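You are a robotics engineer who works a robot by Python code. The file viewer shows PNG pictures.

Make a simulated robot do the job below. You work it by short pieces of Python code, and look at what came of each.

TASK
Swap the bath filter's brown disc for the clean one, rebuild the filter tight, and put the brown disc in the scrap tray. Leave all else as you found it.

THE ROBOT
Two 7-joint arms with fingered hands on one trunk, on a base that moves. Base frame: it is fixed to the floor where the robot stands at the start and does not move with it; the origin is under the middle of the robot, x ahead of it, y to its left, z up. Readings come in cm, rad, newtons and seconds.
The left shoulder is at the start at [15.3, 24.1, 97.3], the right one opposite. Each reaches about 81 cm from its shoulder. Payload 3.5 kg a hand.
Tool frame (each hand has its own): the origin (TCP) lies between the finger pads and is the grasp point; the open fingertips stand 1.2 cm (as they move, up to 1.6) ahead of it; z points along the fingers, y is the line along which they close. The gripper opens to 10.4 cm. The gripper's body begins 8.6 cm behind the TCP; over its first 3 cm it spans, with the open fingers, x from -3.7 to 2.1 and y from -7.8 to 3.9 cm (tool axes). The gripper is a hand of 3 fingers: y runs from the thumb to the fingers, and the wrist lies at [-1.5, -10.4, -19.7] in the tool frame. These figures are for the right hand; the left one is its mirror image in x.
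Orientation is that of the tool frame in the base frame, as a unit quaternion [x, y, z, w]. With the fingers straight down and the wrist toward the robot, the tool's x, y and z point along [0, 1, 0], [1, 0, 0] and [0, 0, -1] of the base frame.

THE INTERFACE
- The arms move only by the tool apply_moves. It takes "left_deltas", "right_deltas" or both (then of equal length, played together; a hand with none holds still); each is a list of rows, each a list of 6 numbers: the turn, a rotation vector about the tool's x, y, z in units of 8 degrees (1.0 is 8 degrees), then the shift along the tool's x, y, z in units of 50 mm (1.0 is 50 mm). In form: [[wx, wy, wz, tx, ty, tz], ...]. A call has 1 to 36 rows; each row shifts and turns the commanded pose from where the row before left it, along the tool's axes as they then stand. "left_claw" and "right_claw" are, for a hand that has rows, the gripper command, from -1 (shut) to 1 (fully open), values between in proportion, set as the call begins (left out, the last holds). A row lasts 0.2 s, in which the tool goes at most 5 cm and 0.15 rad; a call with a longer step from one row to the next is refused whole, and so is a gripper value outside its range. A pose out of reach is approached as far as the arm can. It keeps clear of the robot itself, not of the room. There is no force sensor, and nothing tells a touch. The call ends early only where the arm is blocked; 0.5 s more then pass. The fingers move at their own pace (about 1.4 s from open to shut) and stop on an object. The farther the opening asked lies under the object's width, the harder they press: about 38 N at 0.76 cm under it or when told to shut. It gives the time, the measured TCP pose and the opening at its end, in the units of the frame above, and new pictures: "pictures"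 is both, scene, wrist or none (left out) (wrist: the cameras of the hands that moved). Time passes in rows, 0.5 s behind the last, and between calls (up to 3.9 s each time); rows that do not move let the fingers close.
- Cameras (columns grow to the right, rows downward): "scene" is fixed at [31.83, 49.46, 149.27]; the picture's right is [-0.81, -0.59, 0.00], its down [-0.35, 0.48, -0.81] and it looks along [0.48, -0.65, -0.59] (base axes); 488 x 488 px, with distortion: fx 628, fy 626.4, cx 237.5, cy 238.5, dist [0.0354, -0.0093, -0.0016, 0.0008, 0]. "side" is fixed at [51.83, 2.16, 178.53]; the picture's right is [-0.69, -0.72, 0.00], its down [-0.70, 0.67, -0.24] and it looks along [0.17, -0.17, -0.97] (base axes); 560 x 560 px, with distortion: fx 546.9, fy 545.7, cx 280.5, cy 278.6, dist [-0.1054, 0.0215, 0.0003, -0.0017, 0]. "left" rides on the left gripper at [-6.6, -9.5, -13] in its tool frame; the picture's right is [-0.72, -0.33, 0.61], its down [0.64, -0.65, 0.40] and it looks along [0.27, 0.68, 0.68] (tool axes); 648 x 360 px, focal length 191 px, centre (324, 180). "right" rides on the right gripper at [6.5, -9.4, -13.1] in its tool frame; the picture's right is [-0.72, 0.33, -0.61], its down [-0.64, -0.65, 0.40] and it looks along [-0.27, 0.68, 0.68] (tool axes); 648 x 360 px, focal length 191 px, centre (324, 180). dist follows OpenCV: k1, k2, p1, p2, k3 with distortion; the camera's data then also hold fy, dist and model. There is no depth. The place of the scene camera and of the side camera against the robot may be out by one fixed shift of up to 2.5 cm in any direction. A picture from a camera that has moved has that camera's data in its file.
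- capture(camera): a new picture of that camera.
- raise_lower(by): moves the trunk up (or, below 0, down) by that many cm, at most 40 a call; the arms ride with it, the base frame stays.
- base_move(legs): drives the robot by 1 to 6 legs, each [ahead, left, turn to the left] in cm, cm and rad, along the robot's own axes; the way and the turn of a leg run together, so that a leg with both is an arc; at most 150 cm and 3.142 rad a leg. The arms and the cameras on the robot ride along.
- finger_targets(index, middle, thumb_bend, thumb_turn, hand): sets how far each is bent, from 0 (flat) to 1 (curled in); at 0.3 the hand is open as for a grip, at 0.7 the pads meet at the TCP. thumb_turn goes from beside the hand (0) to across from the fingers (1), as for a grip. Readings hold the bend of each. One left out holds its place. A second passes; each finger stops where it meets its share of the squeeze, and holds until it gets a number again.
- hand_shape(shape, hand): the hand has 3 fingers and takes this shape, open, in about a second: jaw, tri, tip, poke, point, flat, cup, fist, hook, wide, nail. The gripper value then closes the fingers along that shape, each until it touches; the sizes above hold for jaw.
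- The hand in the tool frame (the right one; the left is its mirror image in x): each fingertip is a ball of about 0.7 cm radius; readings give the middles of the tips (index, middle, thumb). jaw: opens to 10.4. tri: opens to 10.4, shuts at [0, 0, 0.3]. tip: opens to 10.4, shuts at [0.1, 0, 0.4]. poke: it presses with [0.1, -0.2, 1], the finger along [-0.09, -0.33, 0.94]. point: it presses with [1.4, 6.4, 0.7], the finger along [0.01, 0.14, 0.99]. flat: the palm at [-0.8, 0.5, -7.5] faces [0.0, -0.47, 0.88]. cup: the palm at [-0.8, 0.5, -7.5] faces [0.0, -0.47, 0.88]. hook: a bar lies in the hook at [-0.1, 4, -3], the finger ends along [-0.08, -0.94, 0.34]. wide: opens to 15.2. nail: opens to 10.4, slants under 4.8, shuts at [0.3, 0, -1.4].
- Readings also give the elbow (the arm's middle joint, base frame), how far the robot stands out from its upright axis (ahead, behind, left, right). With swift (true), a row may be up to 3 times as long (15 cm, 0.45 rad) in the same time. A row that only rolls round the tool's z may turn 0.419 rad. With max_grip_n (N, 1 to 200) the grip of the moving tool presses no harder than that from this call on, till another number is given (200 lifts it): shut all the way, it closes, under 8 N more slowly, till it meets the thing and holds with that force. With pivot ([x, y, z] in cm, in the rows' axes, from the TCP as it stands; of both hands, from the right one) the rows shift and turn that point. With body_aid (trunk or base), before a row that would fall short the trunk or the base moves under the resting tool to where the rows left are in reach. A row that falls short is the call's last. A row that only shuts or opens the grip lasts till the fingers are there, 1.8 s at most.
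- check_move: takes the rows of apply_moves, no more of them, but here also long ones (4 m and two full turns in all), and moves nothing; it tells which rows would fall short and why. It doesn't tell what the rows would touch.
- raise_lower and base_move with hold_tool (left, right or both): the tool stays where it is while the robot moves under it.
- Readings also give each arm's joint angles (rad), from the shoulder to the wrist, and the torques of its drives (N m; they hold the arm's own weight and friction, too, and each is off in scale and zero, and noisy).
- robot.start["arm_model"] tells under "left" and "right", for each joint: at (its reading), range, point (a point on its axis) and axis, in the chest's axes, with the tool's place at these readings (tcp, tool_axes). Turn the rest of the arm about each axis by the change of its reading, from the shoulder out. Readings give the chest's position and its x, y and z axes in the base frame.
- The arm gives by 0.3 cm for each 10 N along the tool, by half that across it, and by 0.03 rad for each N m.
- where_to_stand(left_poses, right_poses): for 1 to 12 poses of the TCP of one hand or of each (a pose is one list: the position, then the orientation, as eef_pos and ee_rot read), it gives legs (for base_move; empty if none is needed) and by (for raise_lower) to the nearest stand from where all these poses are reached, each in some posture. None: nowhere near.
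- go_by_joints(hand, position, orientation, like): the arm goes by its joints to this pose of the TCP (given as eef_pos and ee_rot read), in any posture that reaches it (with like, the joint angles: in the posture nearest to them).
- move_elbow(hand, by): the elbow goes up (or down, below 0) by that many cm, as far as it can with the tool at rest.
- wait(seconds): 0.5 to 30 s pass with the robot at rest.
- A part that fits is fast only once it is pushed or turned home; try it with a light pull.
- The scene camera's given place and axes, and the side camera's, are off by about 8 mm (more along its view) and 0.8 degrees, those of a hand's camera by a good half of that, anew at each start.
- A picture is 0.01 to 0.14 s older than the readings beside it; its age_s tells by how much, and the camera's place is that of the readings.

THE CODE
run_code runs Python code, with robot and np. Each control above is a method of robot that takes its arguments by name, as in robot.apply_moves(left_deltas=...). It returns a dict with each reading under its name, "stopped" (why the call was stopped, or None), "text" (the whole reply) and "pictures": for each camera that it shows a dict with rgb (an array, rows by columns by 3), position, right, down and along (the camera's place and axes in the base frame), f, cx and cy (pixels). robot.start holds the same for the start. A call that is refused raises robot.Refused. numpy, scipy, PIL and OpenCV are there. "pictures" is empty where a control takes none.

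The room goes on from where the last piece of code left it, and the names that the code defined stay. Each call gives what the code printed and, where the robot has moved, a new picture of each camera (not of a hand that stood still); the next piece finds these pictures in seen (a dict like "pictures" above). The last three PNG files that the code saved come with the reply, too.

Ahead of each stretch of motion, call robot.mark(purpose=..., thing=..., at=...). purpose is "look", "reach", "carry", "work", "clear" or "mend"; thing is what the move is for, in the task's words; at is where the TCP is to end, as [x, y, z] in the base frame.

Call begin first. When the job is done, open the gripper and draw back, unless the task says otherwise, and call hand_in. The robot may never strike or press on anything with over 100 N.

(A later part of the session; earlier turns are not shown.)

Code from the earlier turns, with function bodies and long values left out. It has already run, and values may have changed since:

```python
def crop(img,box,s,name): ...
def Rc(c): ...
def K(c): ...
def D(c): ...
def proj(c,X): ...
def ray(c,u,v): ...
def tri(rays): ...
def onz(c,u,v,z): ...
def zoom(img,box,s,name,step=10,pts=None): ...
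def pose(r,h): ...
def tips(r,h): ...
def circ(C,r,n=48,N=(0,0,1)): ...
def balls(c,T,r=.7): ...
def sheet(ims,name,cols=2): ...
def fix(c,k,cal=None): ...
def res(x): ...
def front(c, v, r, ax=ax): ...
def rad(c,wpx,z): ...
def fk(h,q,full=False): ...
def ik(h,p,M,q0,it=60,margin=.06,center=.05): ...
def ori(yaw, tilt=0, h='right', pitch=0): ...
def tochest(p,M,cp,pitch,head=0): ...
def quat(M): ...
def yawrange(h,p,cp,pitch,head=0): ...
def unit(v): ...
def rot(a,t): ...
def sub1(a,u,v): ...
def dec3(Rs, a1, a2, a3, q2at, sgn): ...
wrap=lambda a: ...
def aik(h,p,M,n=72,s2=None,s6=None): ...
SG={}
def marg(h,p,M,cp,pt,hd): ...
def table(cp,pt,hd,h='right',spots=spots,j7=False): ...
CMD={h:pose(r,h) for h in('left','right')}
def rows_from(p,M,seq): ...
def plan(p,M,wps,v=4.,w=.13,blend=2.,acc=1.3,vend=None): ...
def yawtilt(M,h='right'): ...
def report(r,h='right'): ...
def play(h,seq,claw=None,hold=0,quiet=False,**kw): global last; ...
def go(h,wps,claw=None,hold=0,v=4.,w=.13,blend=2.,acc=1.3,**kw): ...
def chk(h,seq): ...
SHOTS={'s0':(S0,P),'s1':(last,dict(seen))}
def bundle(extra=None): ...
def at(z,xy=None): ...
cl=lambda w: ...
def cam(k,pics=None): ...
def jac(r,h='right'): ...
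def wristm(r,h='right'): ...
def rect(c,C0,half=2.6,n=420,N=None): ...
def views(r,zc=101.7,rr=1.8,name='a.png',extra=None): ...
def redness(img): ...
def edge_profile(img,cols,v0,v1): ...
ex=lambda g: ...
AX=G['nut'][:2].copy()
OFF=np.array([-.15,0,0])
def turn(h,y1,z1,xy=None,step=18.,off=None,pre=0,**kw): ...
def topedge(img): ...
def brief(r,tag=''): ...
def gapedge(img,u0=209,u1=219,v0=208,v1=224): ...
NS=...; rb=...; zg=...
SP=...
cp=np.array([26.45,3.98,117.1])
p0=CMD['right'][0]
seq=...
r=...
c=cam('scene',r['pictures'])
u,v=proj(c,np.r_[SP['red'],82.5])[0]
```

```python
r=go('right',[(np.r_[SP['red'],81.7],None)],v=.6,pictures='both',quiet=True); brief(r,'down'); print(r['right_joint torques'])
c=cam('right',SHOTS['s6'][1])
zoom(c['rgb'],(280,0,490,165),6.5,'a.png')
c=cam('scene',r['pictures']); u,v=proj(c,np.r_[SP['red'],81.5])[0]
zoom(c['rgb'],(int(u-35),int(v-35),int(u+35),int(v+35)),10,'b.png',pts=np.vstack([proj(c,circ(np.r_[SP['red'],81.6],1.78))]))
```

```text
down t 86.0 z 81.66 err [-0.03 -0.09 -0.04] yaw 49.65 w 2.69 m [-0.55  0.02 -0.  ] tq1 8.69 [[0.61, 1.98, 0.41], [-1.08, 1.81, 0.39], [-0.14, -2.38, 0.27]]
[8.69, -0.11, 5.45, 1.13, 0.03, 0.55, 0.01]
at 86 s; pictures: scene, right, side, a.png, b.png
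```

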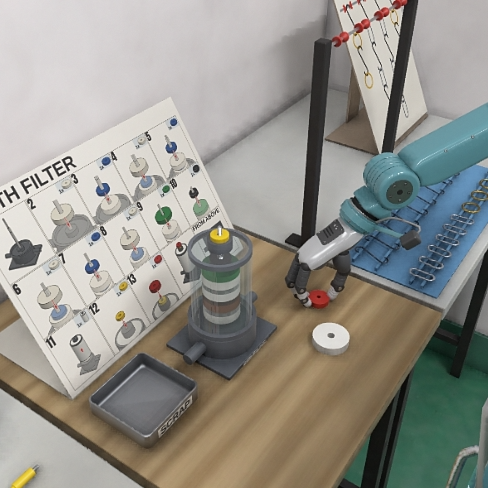

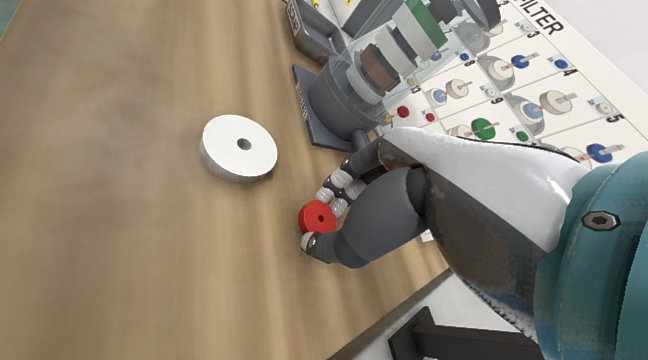

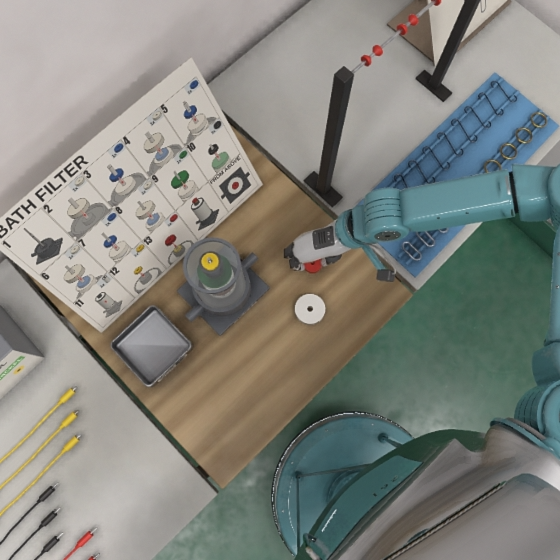

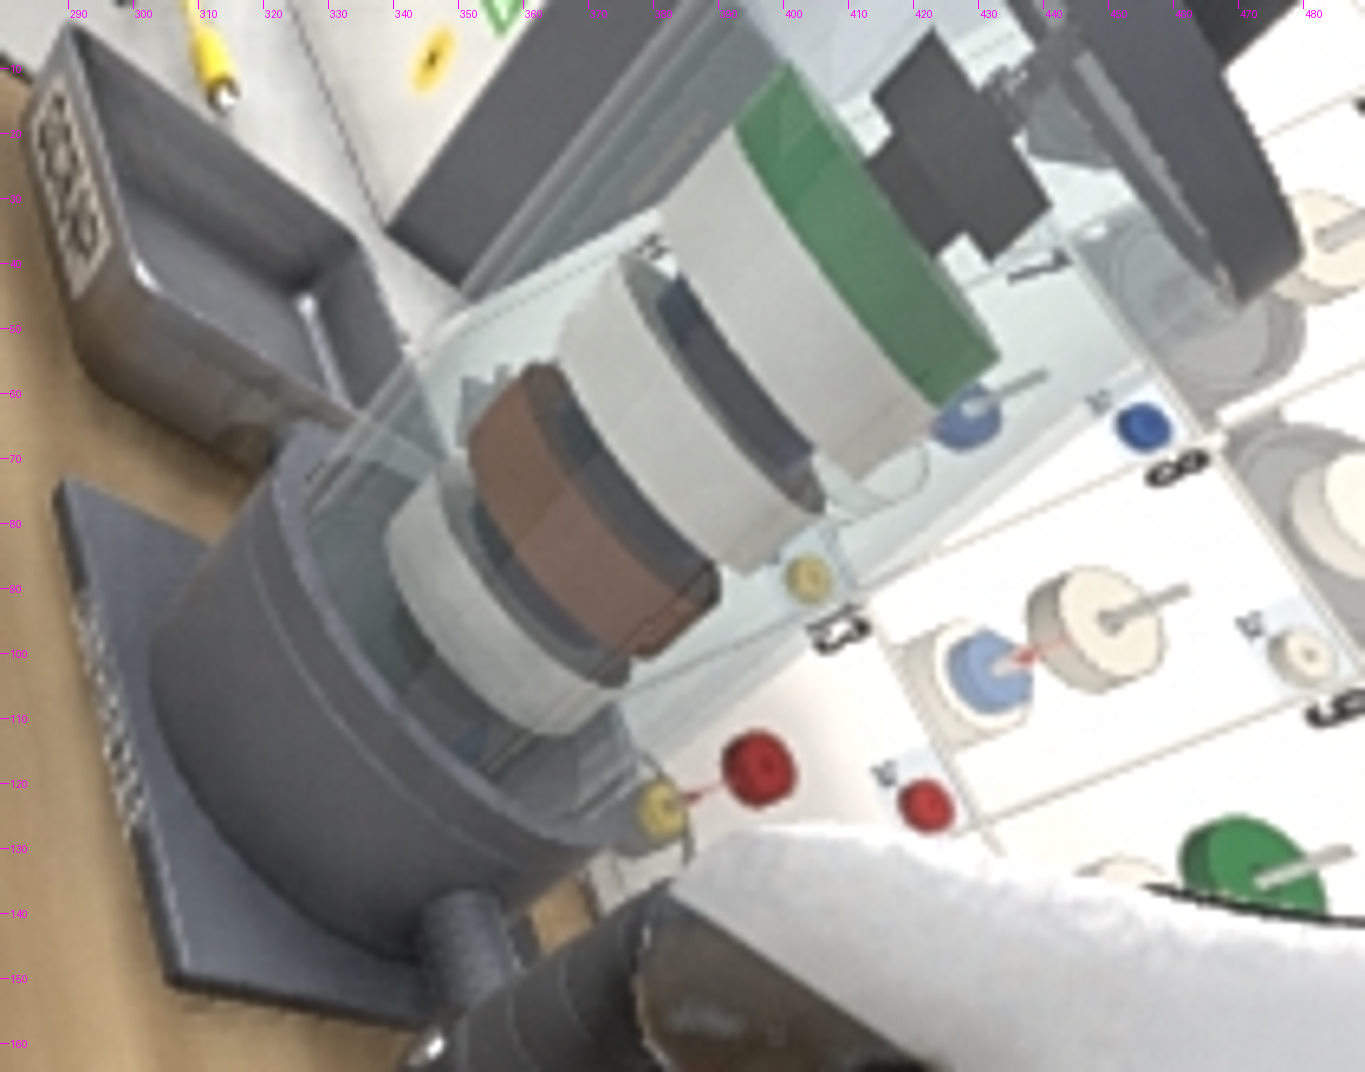

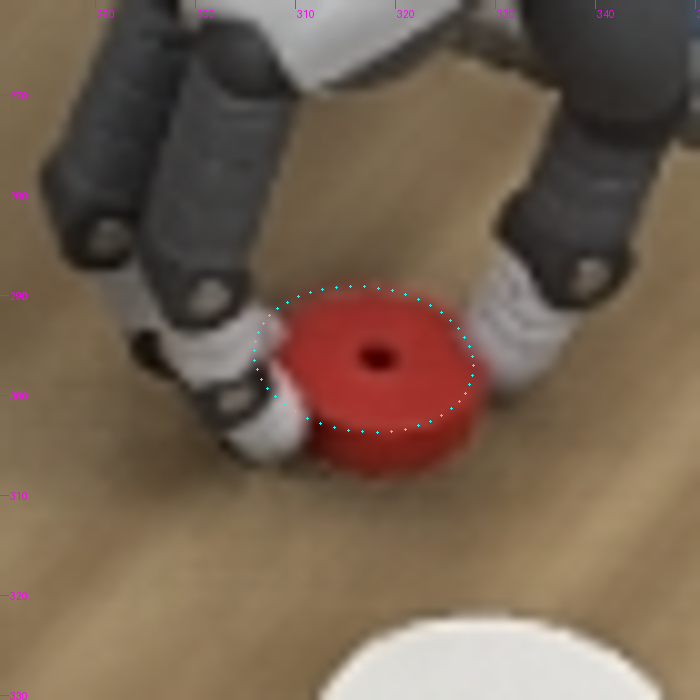

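```python
PLACED={'red':CMD['right']}
robot.mark(purpose='clear',thing='red nut',at=[68.5,-20,86])
r=play('right',[],claw=cl(4.7),hold=1,pictures='both',quiet=True); SHOTS['red_down']=(r,dict(r['pictures']))
robot.mark(purpose='reach',thing='yellow washer',at=list(at(100.6)))
M=ori(45,0,pitch=0); pg=at(100.6)-M@OFF
r=go('right',[(np.r_[SP['red'],92],None),((71.5,-13,105),ori(47)),(pg+[0,0,4],M),(pg,M,1.2)],blend=2.5,pictures='both')
views(r,100.12,1.3,extra=np.vstack([circ(t,.68,16,t-cam('scene',r['pictures'])['position']) for t in tips(r,'right')]))
```

```text
t 90.9 stop None pos [ 76.06  -4.8  100.42] ytp (np.float64(44.72), np.float64(0.15), np.float64(0.06)) err [-0.13 -0.25 -0.18] [ 0.15  0.06 -0.28] w 4.49
  tips [[0.56, 3.15, 0.43], [-1.2, 3.13, 0.37], [0.01, -3.13, 0.3]] bend [0.52, 0.51, 0.53, 1.0]
  q [1.976, 0.646, -1.796, 1.731, 1.538, -0.848, 0.367] tq [12.64, -0.55, 6.27, -0.53, -0.15, 0.6, 0.11] el [53.55, -35.7, 122.51] chest [26.43, 3.99, 117.19]
at 91 s; pictures: scene, right, side, a.png
```

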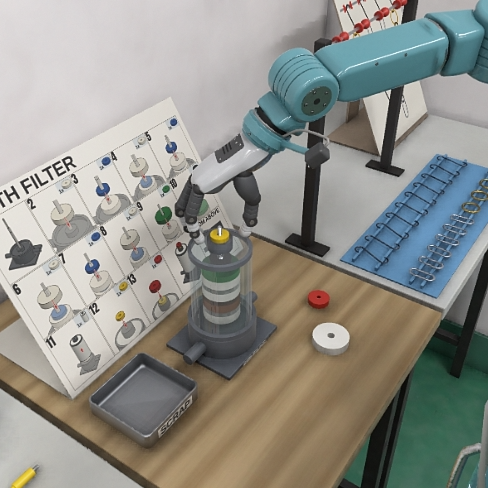

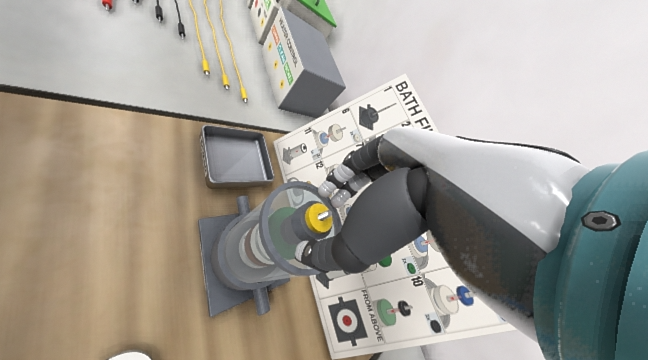

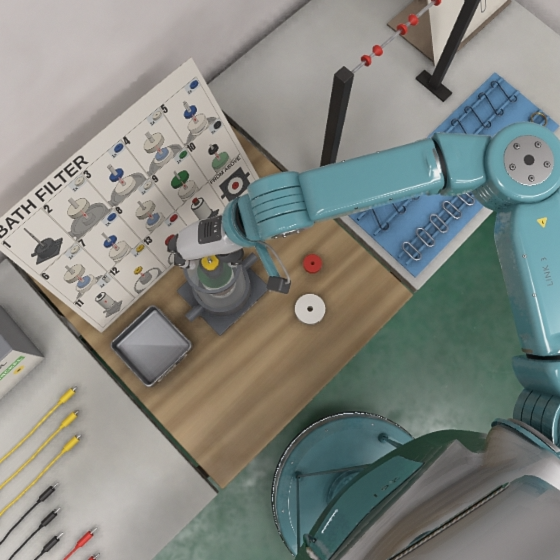

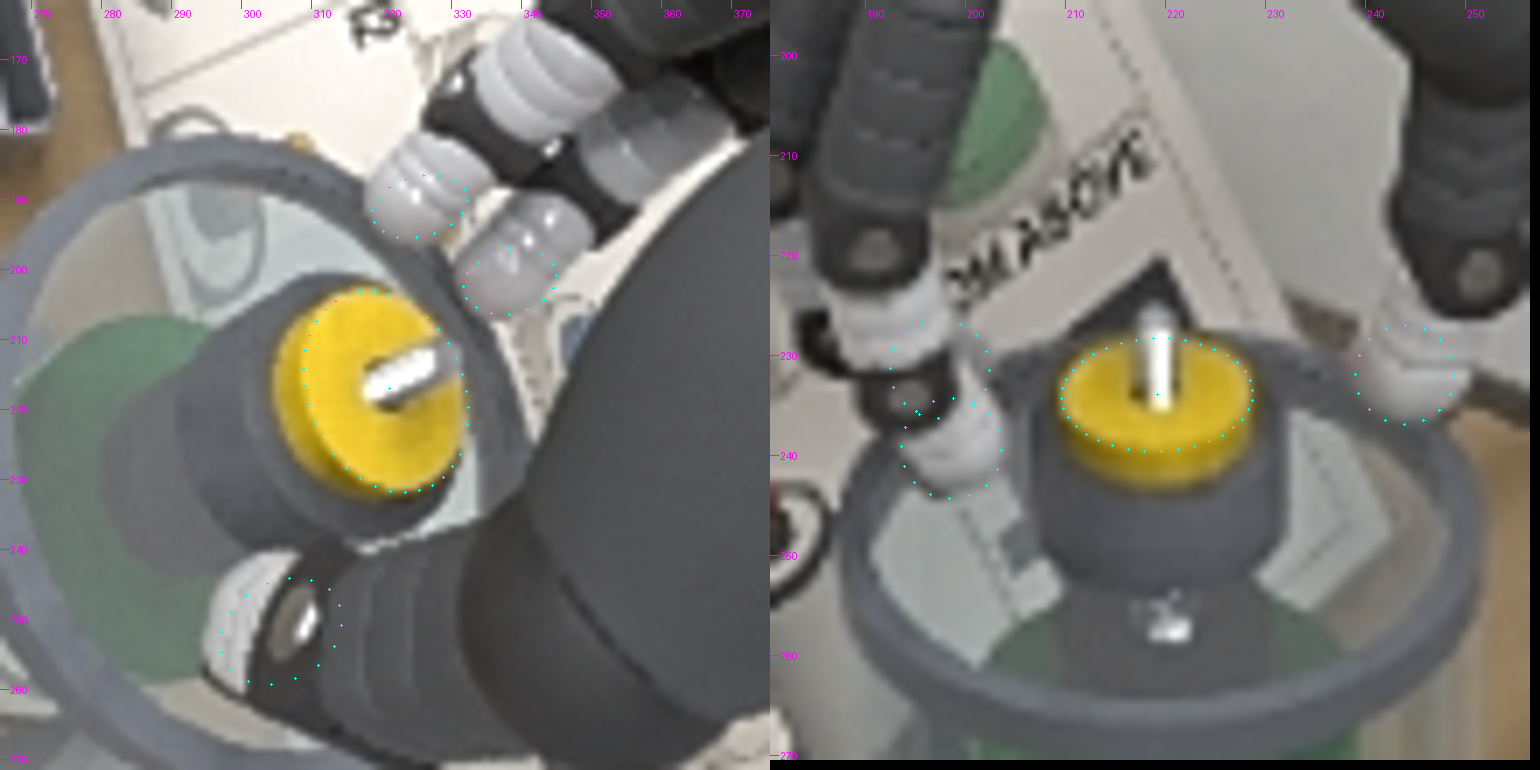

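```python
def sync(r,h='right',g=.8):
    p,M=pose(r,h); cp_,cM=CMD[h]; CMD[h]=(cp_+g*(p-cp_),cM)
def inhand(r,u,v,ztool,h='right'):
    # pixel of the hand camera -> point in the tool frame on the plane z=ztool
    p,M=pose(r,h); o,d=ray(cam(h,r['pictures']),u,v); o=M.T@(o-p); d=M.T@d; return o+d*(ztool-o[2])/d[2]
print('red nut in hand',inhand(SHOTS['s6'][0],320.3,217.6,.15).round(2))
SHOTS['y0']=(r,dict(r['pictures']))
sync(r)
robot.mark(purpose='carry',thing='yellow washer to the bench',at=[61.5,-23,81.3])
r=go('right',[(pg,M)],v=.3,claw=-1,hold=5,max_grip_n=7,pictures='both')
views(r,100.12,1.3,name='a.png')
r=go('right',[(pg+[0,0,2.6],M)],v=.7,pictures='both')
views(r,102.7,1.3,name='b.png')
```

```text
red nut in hand [ 0.17 -0.05  0.15]
t 92.5 stop None pos [ 76.2   -4.6  100.75] ytp (np.float64(44.72), np.float64(0.19), np.float64(0.17)) err [ 0.01 -0.05  0.15] [ 0.26  0.02 -0.28] w 1.81
  tips [[0.65, 1.37, 0.35], [-1.09, 1.71, 0.57], [-0.02, -1.77, 0.27]] bend [0.65, 0.62, 0.62, 1.0]
  q [1.976, 0.637, -1.792, 1.723, 1.541, -0.852, 0.367] tq [12.59, -0.45, 5.3, -0.11, -0.05, -0.07, 0.03] el [53.91, -35.79, 122.55] chest [26.44, 4.02, 117.19]
t 93.9 stop None pos [ 76.17  -4.71 103.1 ] ytp (np.float64(44.72), np.float64(0.19), np.float64(0.17)) err [-0.02 -0.16 -0.1 ] [ 0.26  0.02 -0.28] w 0.0
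  tips [[0.62, 0.37, 0.5], [-0.98, 0.61, 0.36], [0.01, -0.91, 0.35]] bend [0.69, 0.7, 0.69, 1.0]
  q [2.009, 0.641, -1.758, 1.709, 1.592, -0.902, 0.339] tq [12.97, -1.03, 6.24, -0.53, -0.1, 0.5, 0.12] el [53.29, -35.77, 123.41] chest [26.43, 3.99, 117.19]
at 94 s; pictures: scene, right, side, a.png, b.png
```

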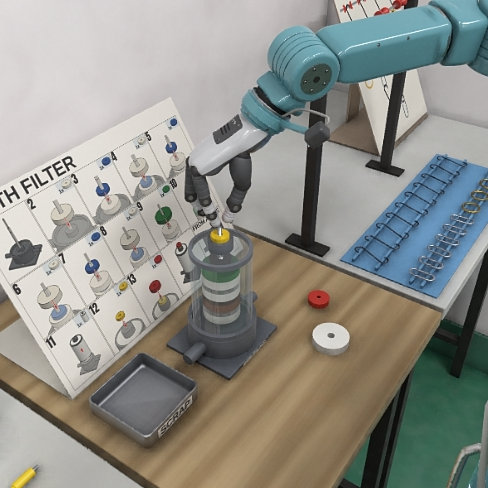

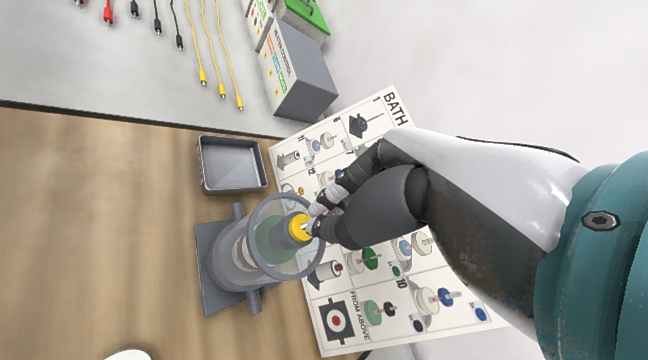

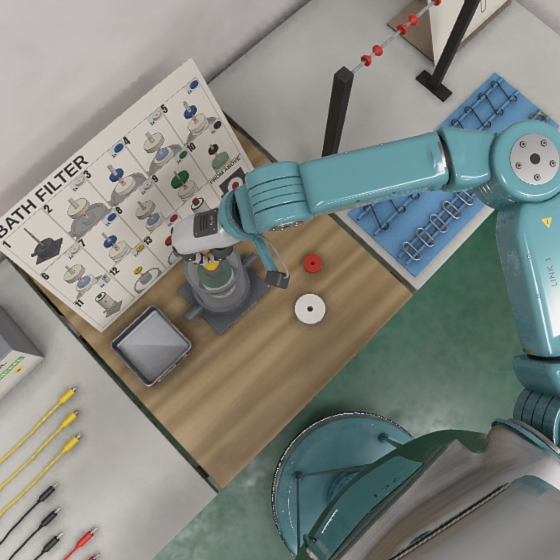

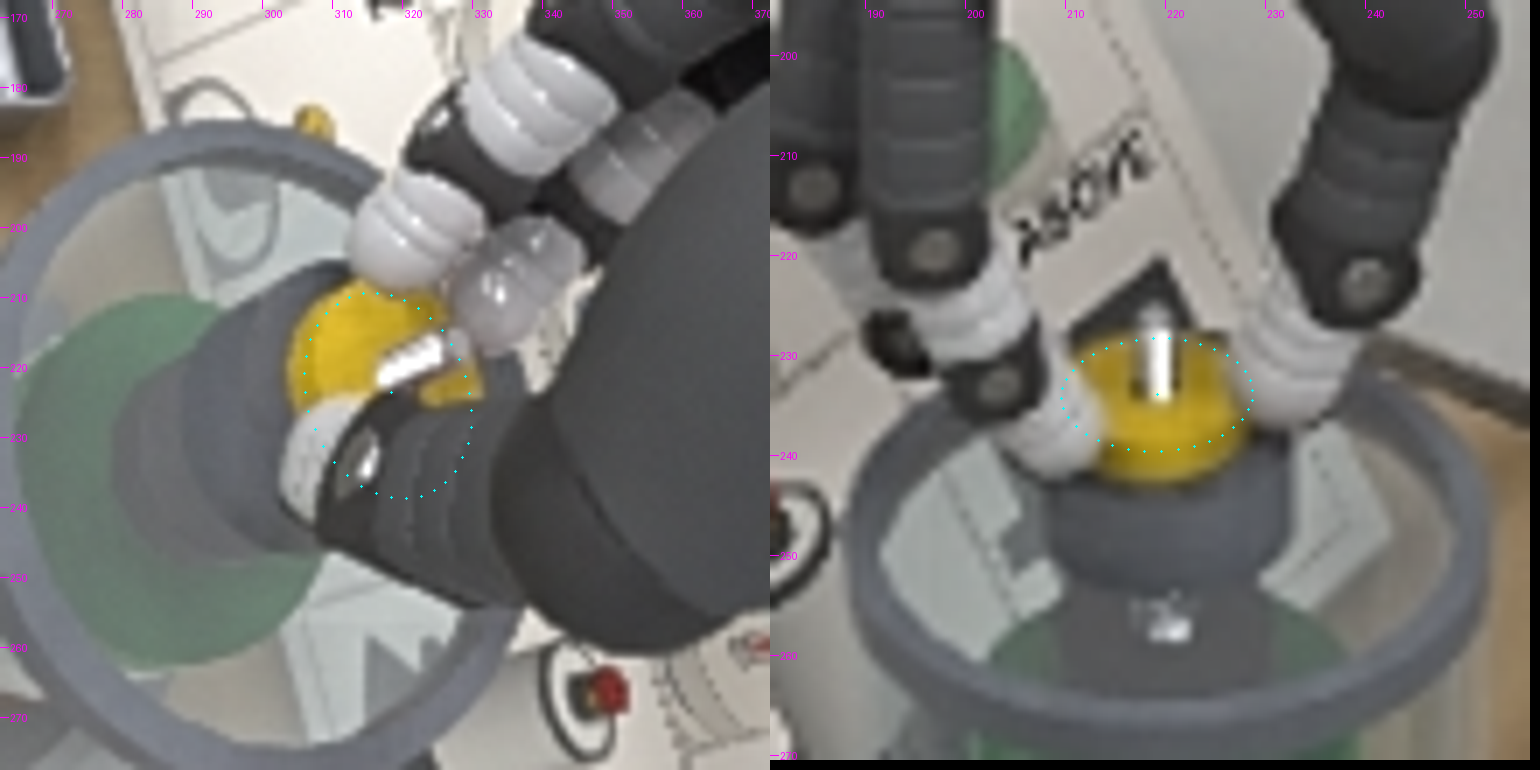

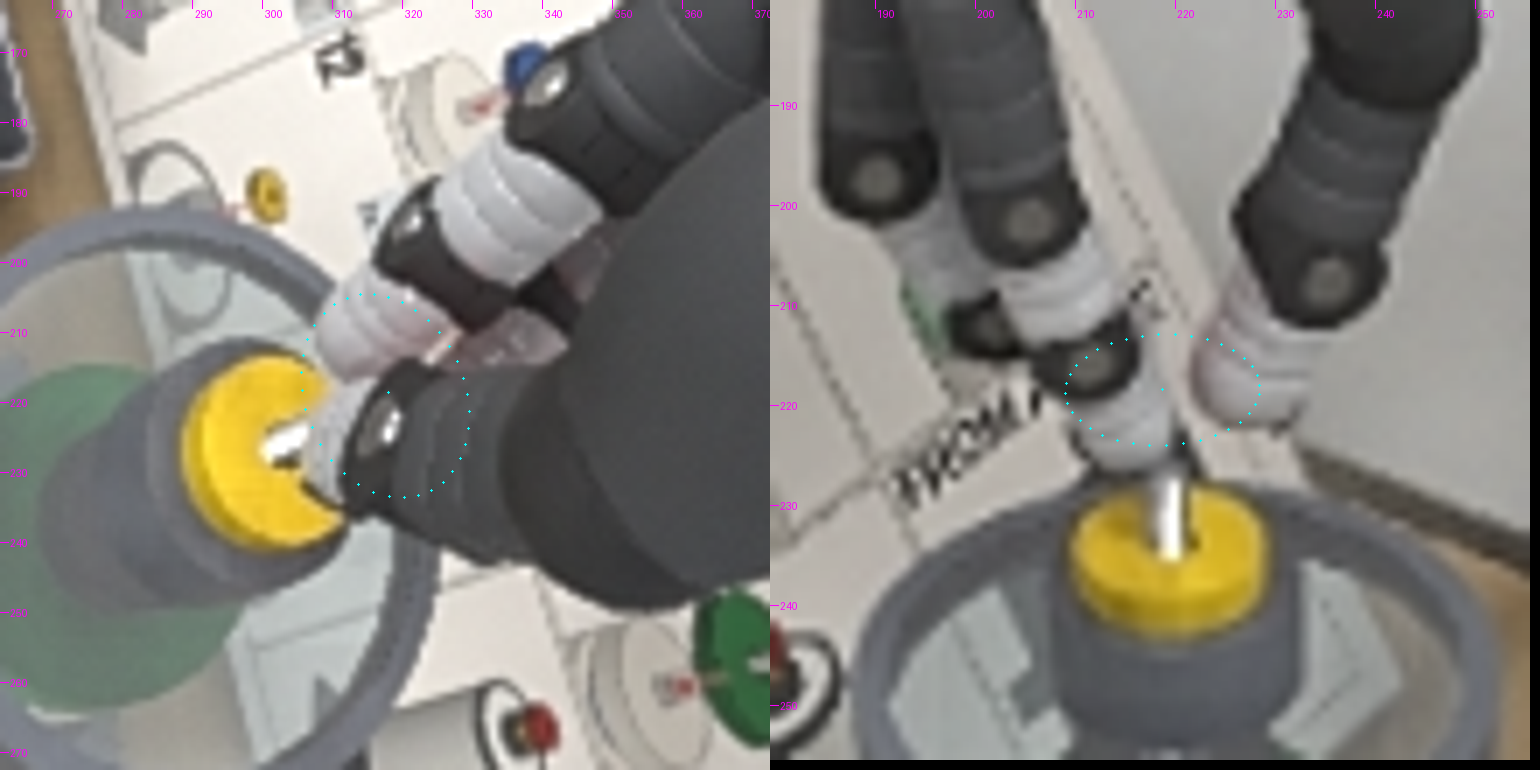

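```python
robot.mark(purpose='reach',thing='housing of the bath filter, by its hub',at=list(at(99.3)))
pg=at(99.33)-M@OFF
r=play('right',[CMD['right']]*3+plan(*CMD['right'],[(pg,M)],v=1.2),claw=cl(5.2),max_grip_n=20,pictures='both')
views(r,99.5,1.8,extra=np.vstack([circ(t,.68,16,t-cam('scene',r['pictures'])['position']) for t in tips(r,'right')]))
```

```text
t 96.5 stop None pos [76.34 -4.57 99.34] ytp (np.float64(44.72), np.float64(0.15), np.float64(0.06)) err [ 0.15 -0.02  0.01] [ 0.15  0.06 -0.28] w 5.04
  tips [[0.53, 3.27, 0.4], [-1.06, 3.33, 0.35], [0.01, -3.33, 0.29]] bend [0.5, 0.5, 0.5, 1.0]
  q [1.972, 0.637, -1.82, 1.73, 1.524, -0.822, 0.379] tq [12.83, -0.46, 6.21, -0.53, -0.16, 0.58, 0.02] el [53.65, -35.86, 122.26] chest [26.58, 3.98, 116.87]
at 97 s; pictures: scene, right, side, a.png
```

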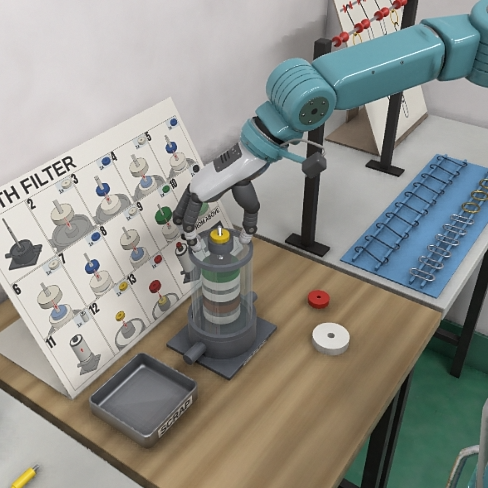

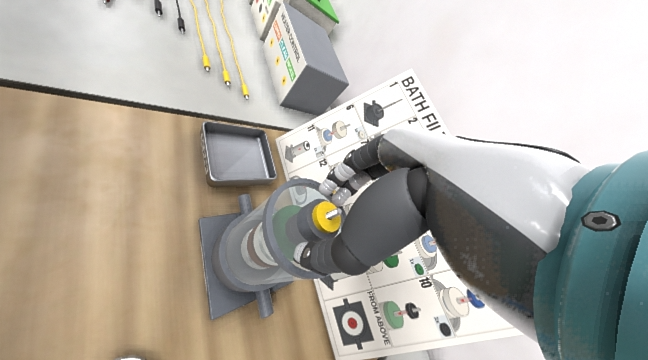

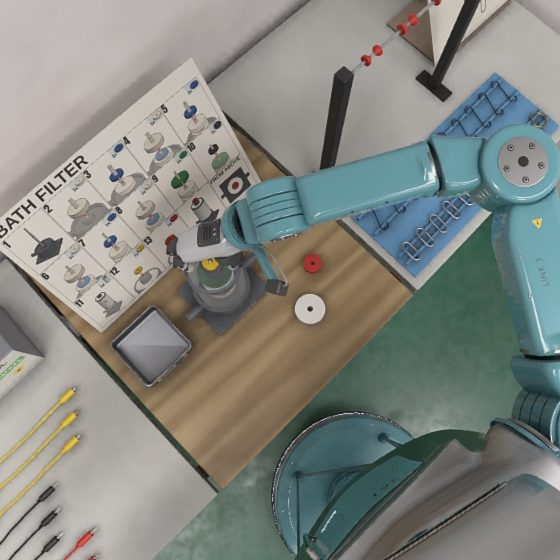

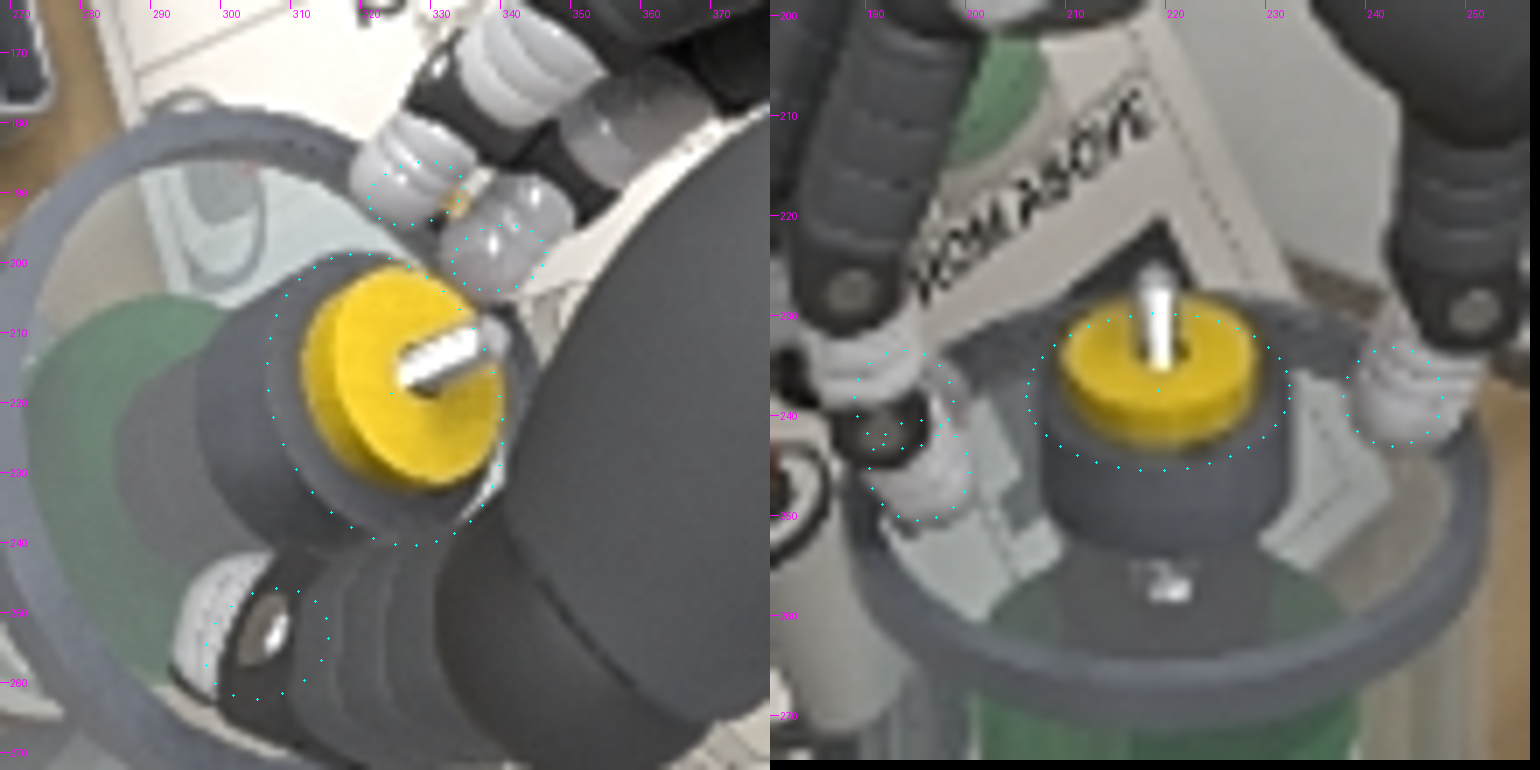

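```python
SHOTS['h0']=(r,dict(r['pictures']))
robot.mark(purpose='carry',thing='housing with the yellow washer to the bench',at=[57.5,11,95.5])
sync(r,g=.5)
pg=at(99.33)-M@OFF
r=go('right',[(pg,M)],v=.3,claw=-1,hold=4,max_grip_n=20,pictures='both'); SHOTS['h1']=(r,dict(r['pictures']))
views(r,99.5,1.8,name='a.png')
r=go('right',[(pg+[0,0,3],M)],v=.8,pictures='both'); SHOTS['h2']=(r,dict(r['pictures']))
views(r,102.5,1.8,name='b.png')
```

```text
t 98.9 stop None pos [76.31 -4.55 99.38] ytp (np.float64(44.72), np.float64(0.19), np.float64(0.17)) err [ 0.12 -0.    0.05] [ 0.26  0.02 -0.28] w 2.54
  tips [[0.56, 2.0, 0.44], [-1.16, 1.84, 0.39], [0.08, -2.29, 0.24]] bend [0.6, 0.61, 0.58, 1.0]
  q [1.972, 0.637, -1.82, 1.731, 1.522, -0.822, 0.38] tq [12.8, -0.38, 6.36, -0.01, 0.01, 0.46, 0.12] el [53.65, -35.86, 122.26] chest [26.59, 3.98, 116.87]
t 100.2 stop None pos [ 76.13  -4.56 102.4 ] ytp (np.float64(44.72), np.float64(0.19), np.float64(0.17)) err [-0.06 -0.01  0.07] [ 0.26  0.02 -0.28] w 2.53
  tips [[0.56, 2.0, 0.44], [-1.22, 1.97, 0.39], [0.08, -2.29, 0.24]] bend [0.6, 0.6, 0.58, 1.0]
  q [2.014, 0.641, -1.777, 1.721, 1.581, -0.883, 0.353] tq [13.63, -0.17, 6.87, -0.42, 0.03, 0.41, 0.05] el [53.4, -35.93, 123.17] chest [26.61, 4.0, 116.86]
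at 100 s; pictures: scene, right, side, a.png, b.png
```

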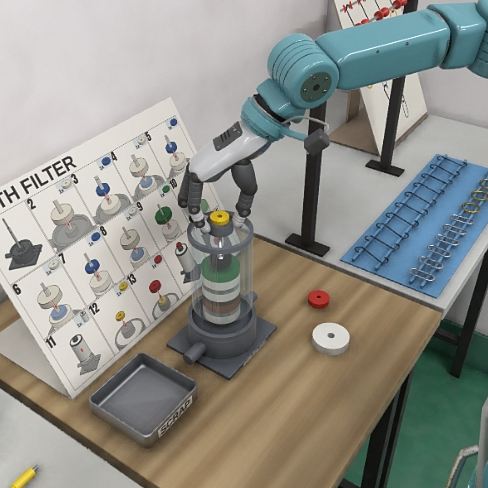

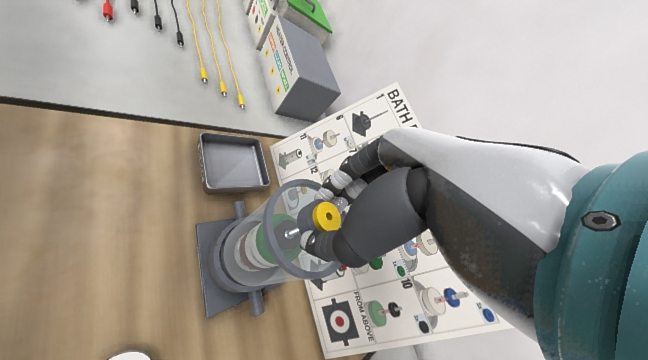

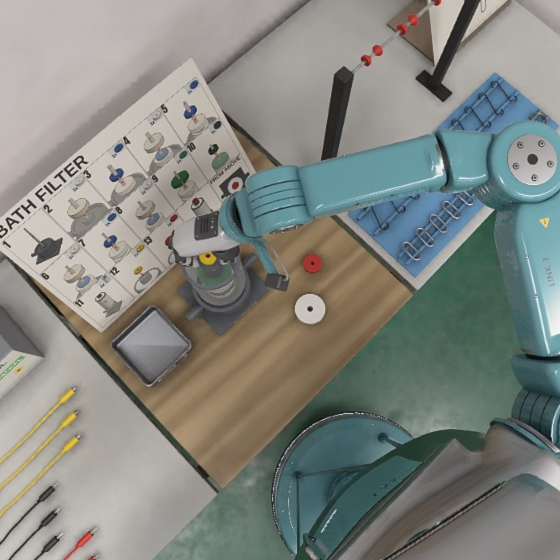

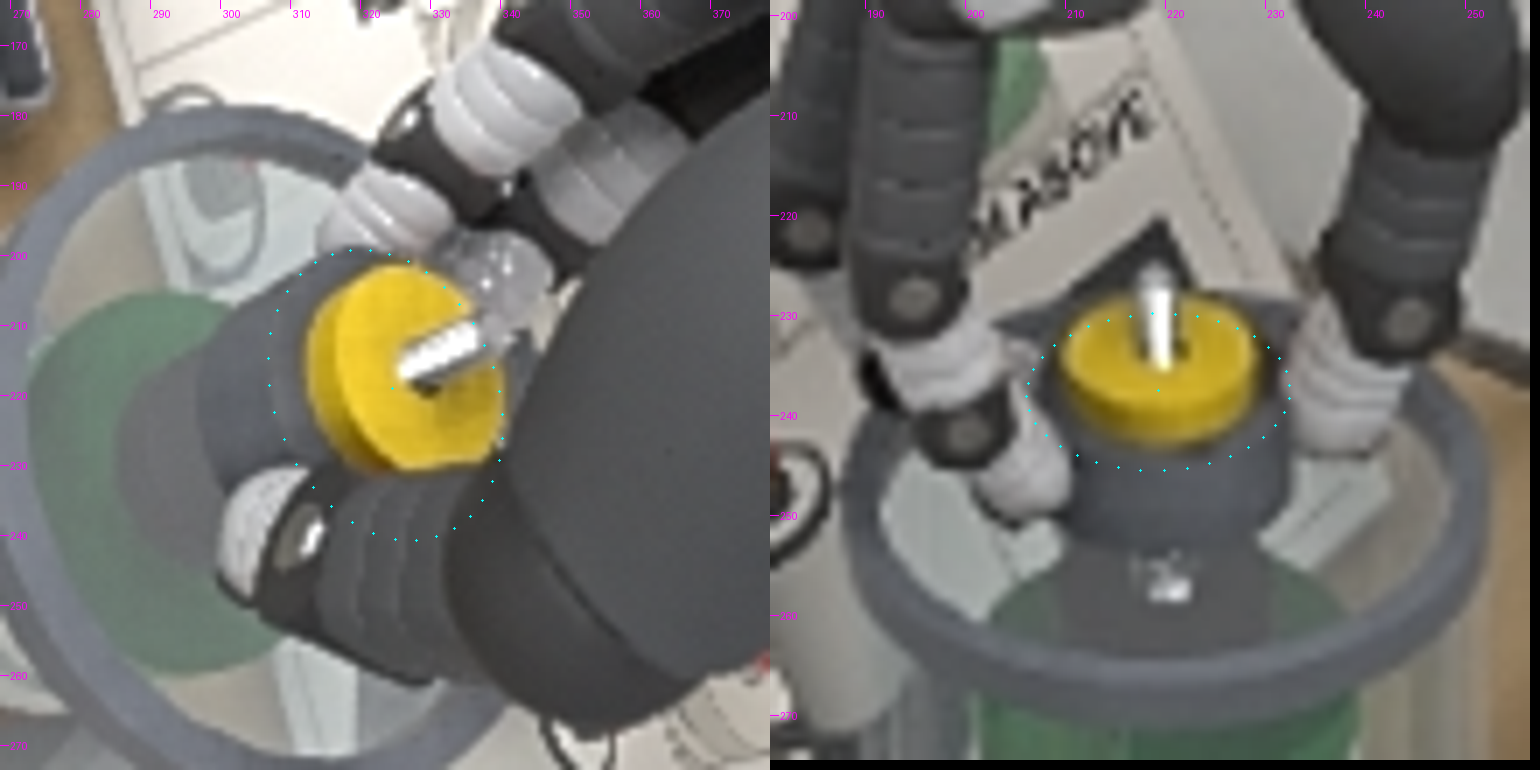

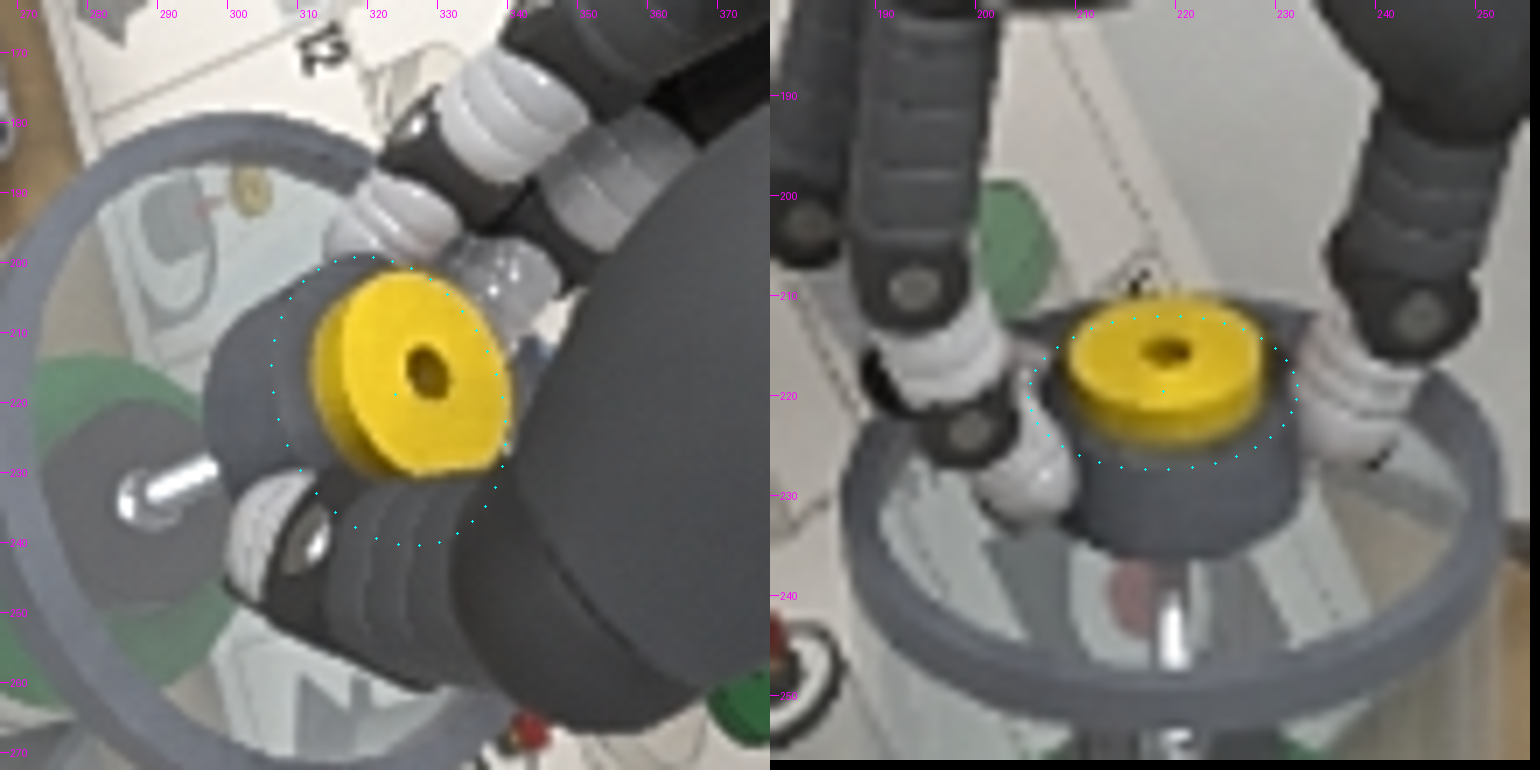

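```python
MH=ori(65); H=SP['housing']
seq=plan(*CMD['right'],[(pg+[0,0,21],M,3.),(np.r_[H+[3,-2.5],116],MH,3.2),(np.r_[H,106],MH,3.2),(np.r_[H,97.3],MH,2.2)],blend=3,acc=.8)
chk('right',seq)
for p_,M_ in seq: print(p_.round(1),round(np.linalg.norm(p_[:2]-AX),1),end='; ')
```

```text
23 every row is in reach
right fingertips at the last pose, as now bent (base frame): [[57.8, 13.1, 97.0], [59.4, 12.3, 97.0], [56.5, 9.0, 97.1]]
[ 76.2  -4.5 103. ] 0.1; [ 76.2  -4.5 104.5] 0.1; [ 76.2  -4.5 106.7] 0.1; [ 76.2  -4.5 109.6] 0.1; [ 76.2  -4.5 112.6] 0.1; [ 76.2  -4.5 115.6] 0.1; [ 76.1  -4.5 118.4] 0.3; [ 75.1  -3.6 119.8] 1.6; [ 72.9  -1.8 119.4] 4.4; [ 70.5   0.2 118.8] 7.5; [ 68.1   2.2 118.1] 10.6; [ 65.7   4.1 117.4] 13.7; [ 63.4   6.1 116.8] 16.8; [ 61.2   7.9 115.8] 19.6; [ 59.8   9.1 113.6] 21.5; [ 58.9   9.8 110.7] 22.6; [ 58.1  10.5 107.8] 23.7; [ 57.7  10.9 105.5] 24.3; [ 57.5  11.  103.4] 24.5; [ 57.5  11.  101.2] 24.5; [57.5 11.  99.2] 24.5; [57.5 11.  97.8] 24.5; [57.5 11.  97.3] 24.5;
at 100 s; pictures: scene, side
```

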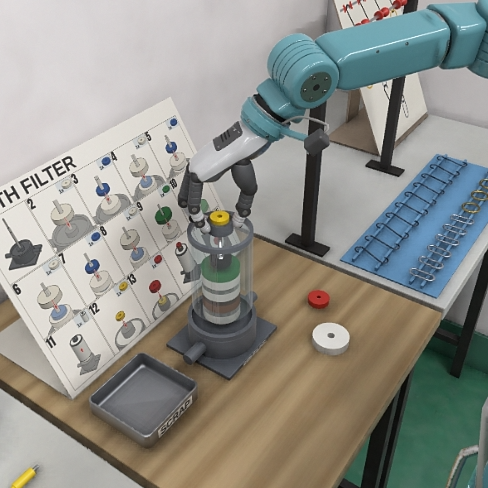

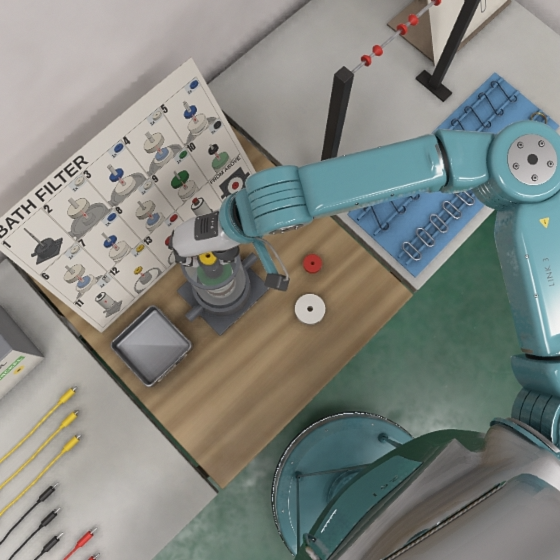

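```python
r=play('right',seq,pictures='both'); SHOTS['h3']=(r,dict(r['pictures']))
c=cam('scene',r['pictures'])
zoom(c['rgb'],(170,205,280,370),7,'a.png',pts=proj(c,[at(z) for z in np.arange(95,101.6,.5)]))
zoom(c['rgb'],(160,280,340,488),5,'b.png',pts=proj(c,circ(np.r_[H,97.3-15.4],4.5)))
```

```text
t 105.2 stop None pos [57.51 11.12 97.33] ytp (np.float64(64.82), np.float64(0.05), np.float64(0.22)) err [0.01 0.12 0.03] [ 0.22 -0.05 -0.18] w 2.46
  tips [[0.61, 1.85, 0.33], [-1.2, 1.85, 0.48], [0.1, -2.26, 0.29]] bend [0.6, 0.61, 0.59, 1.0]
  q [2.056, 0.274, -1.862, 2.122, 1.196, -0.777, 0.949] tq [11.41, 0.33, 6.23, -0.61, -0.43, 0.41, 0.12] el [56.83, -25.48, 125.79] chest [26.46, 3.99, 117.04]
at 105 s; pictures: scene, right, side, a.png, b.png
```

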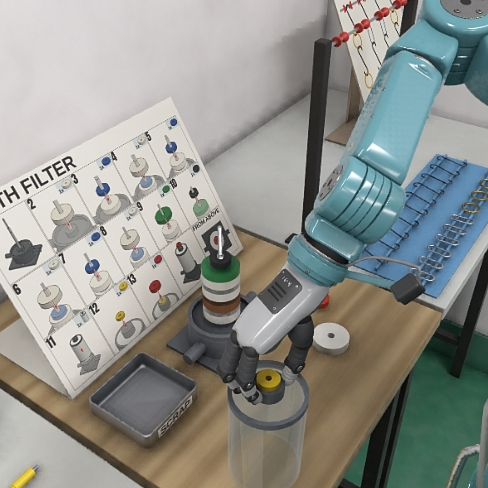

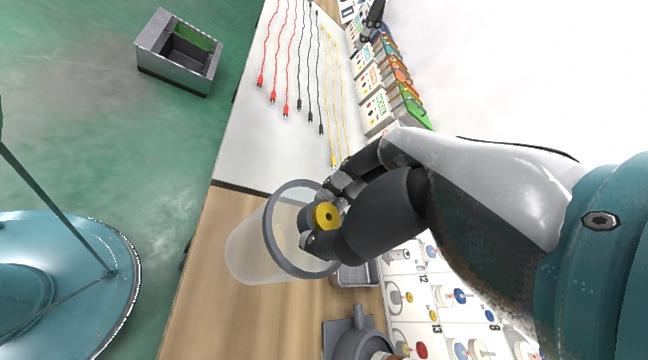

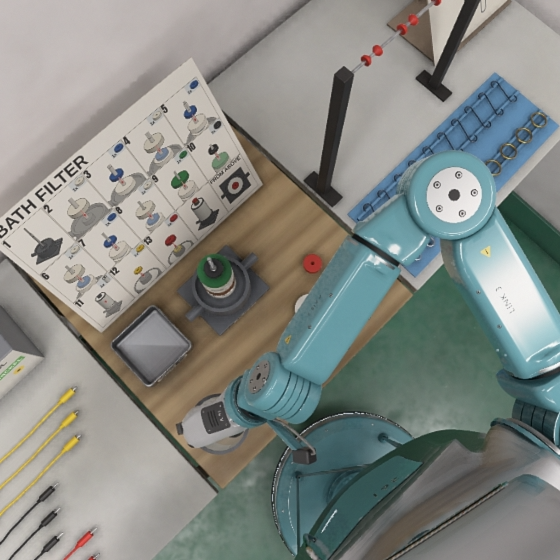

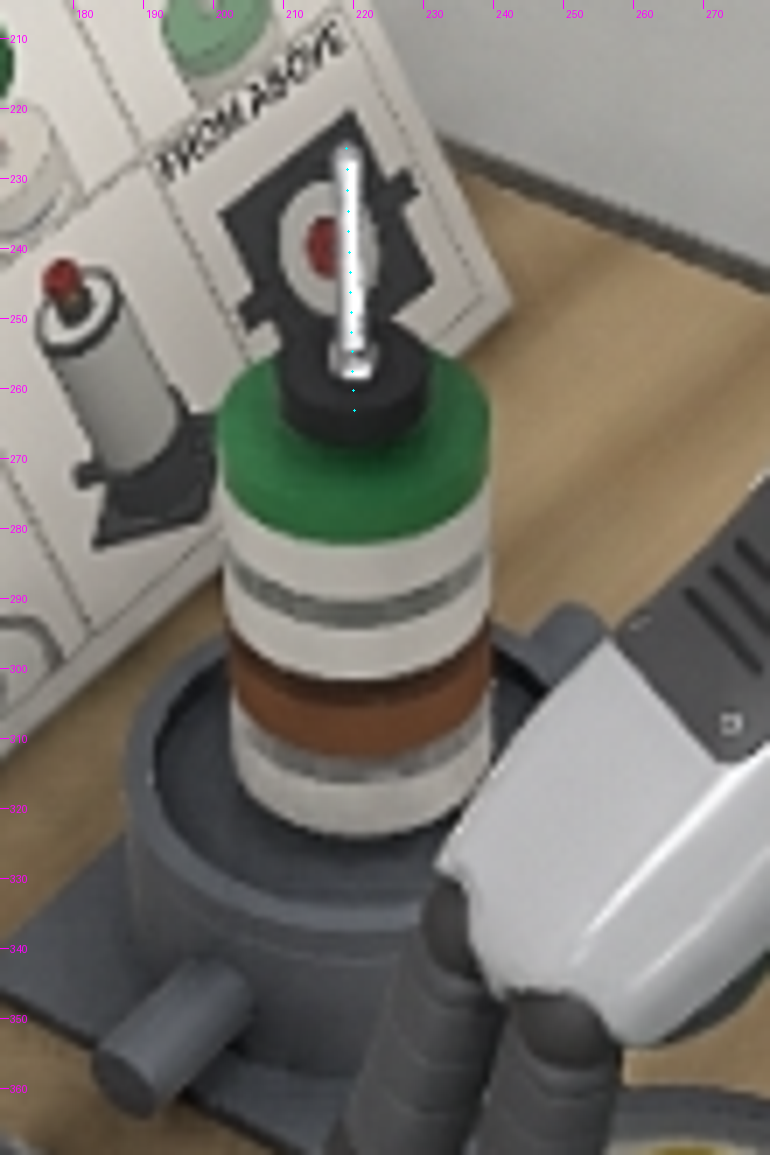

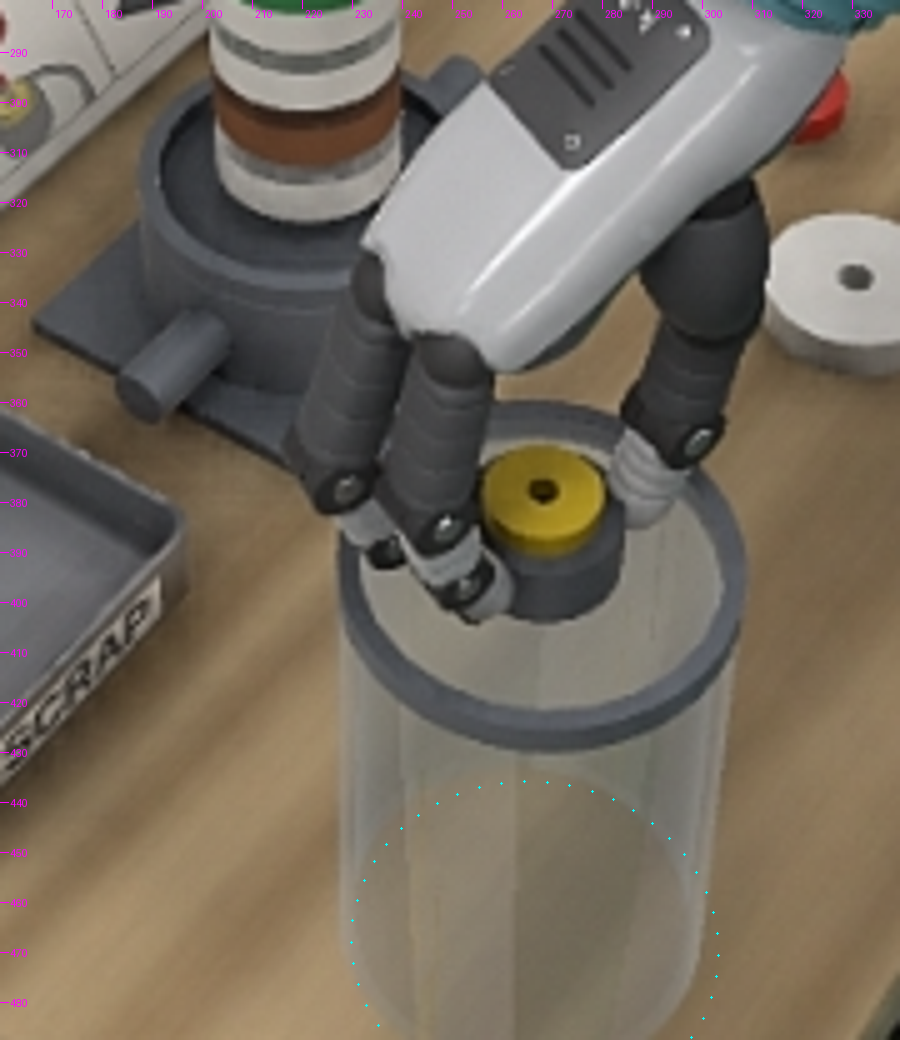

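```python
c=cam('right',r['pictures']); p,M_=pose(r,'right')
zoom(c['rgb'],(210,170,350,300),9,'a.png',pts=np.vstack([proj(c,circ(np.r_[H,81.95],4.3,90)),proj(c,circ(np.r_[H,95.95],4.45,90))]))
c=cam('scene',r['pictures'])
im=c['rgb'].astype(float); sub=im[350:488,215:320]; sub=np.clip((sub-sub.mean((0,1)))*2.5+128,0,255).astype(np.uint8); im2=c['rgb'].copy(); im2[350:488,215:320]=sub
zoom(im2,(215,350,320,488),8,'b.png',pts=np.vstack([proj(c,circ(np.r_[H,81.95],4.3,60)),proj(c,circ(np.r_[H,95.95],4.45,60))]))
```

```text
at 105 s; pictures: a.png, b.png
```

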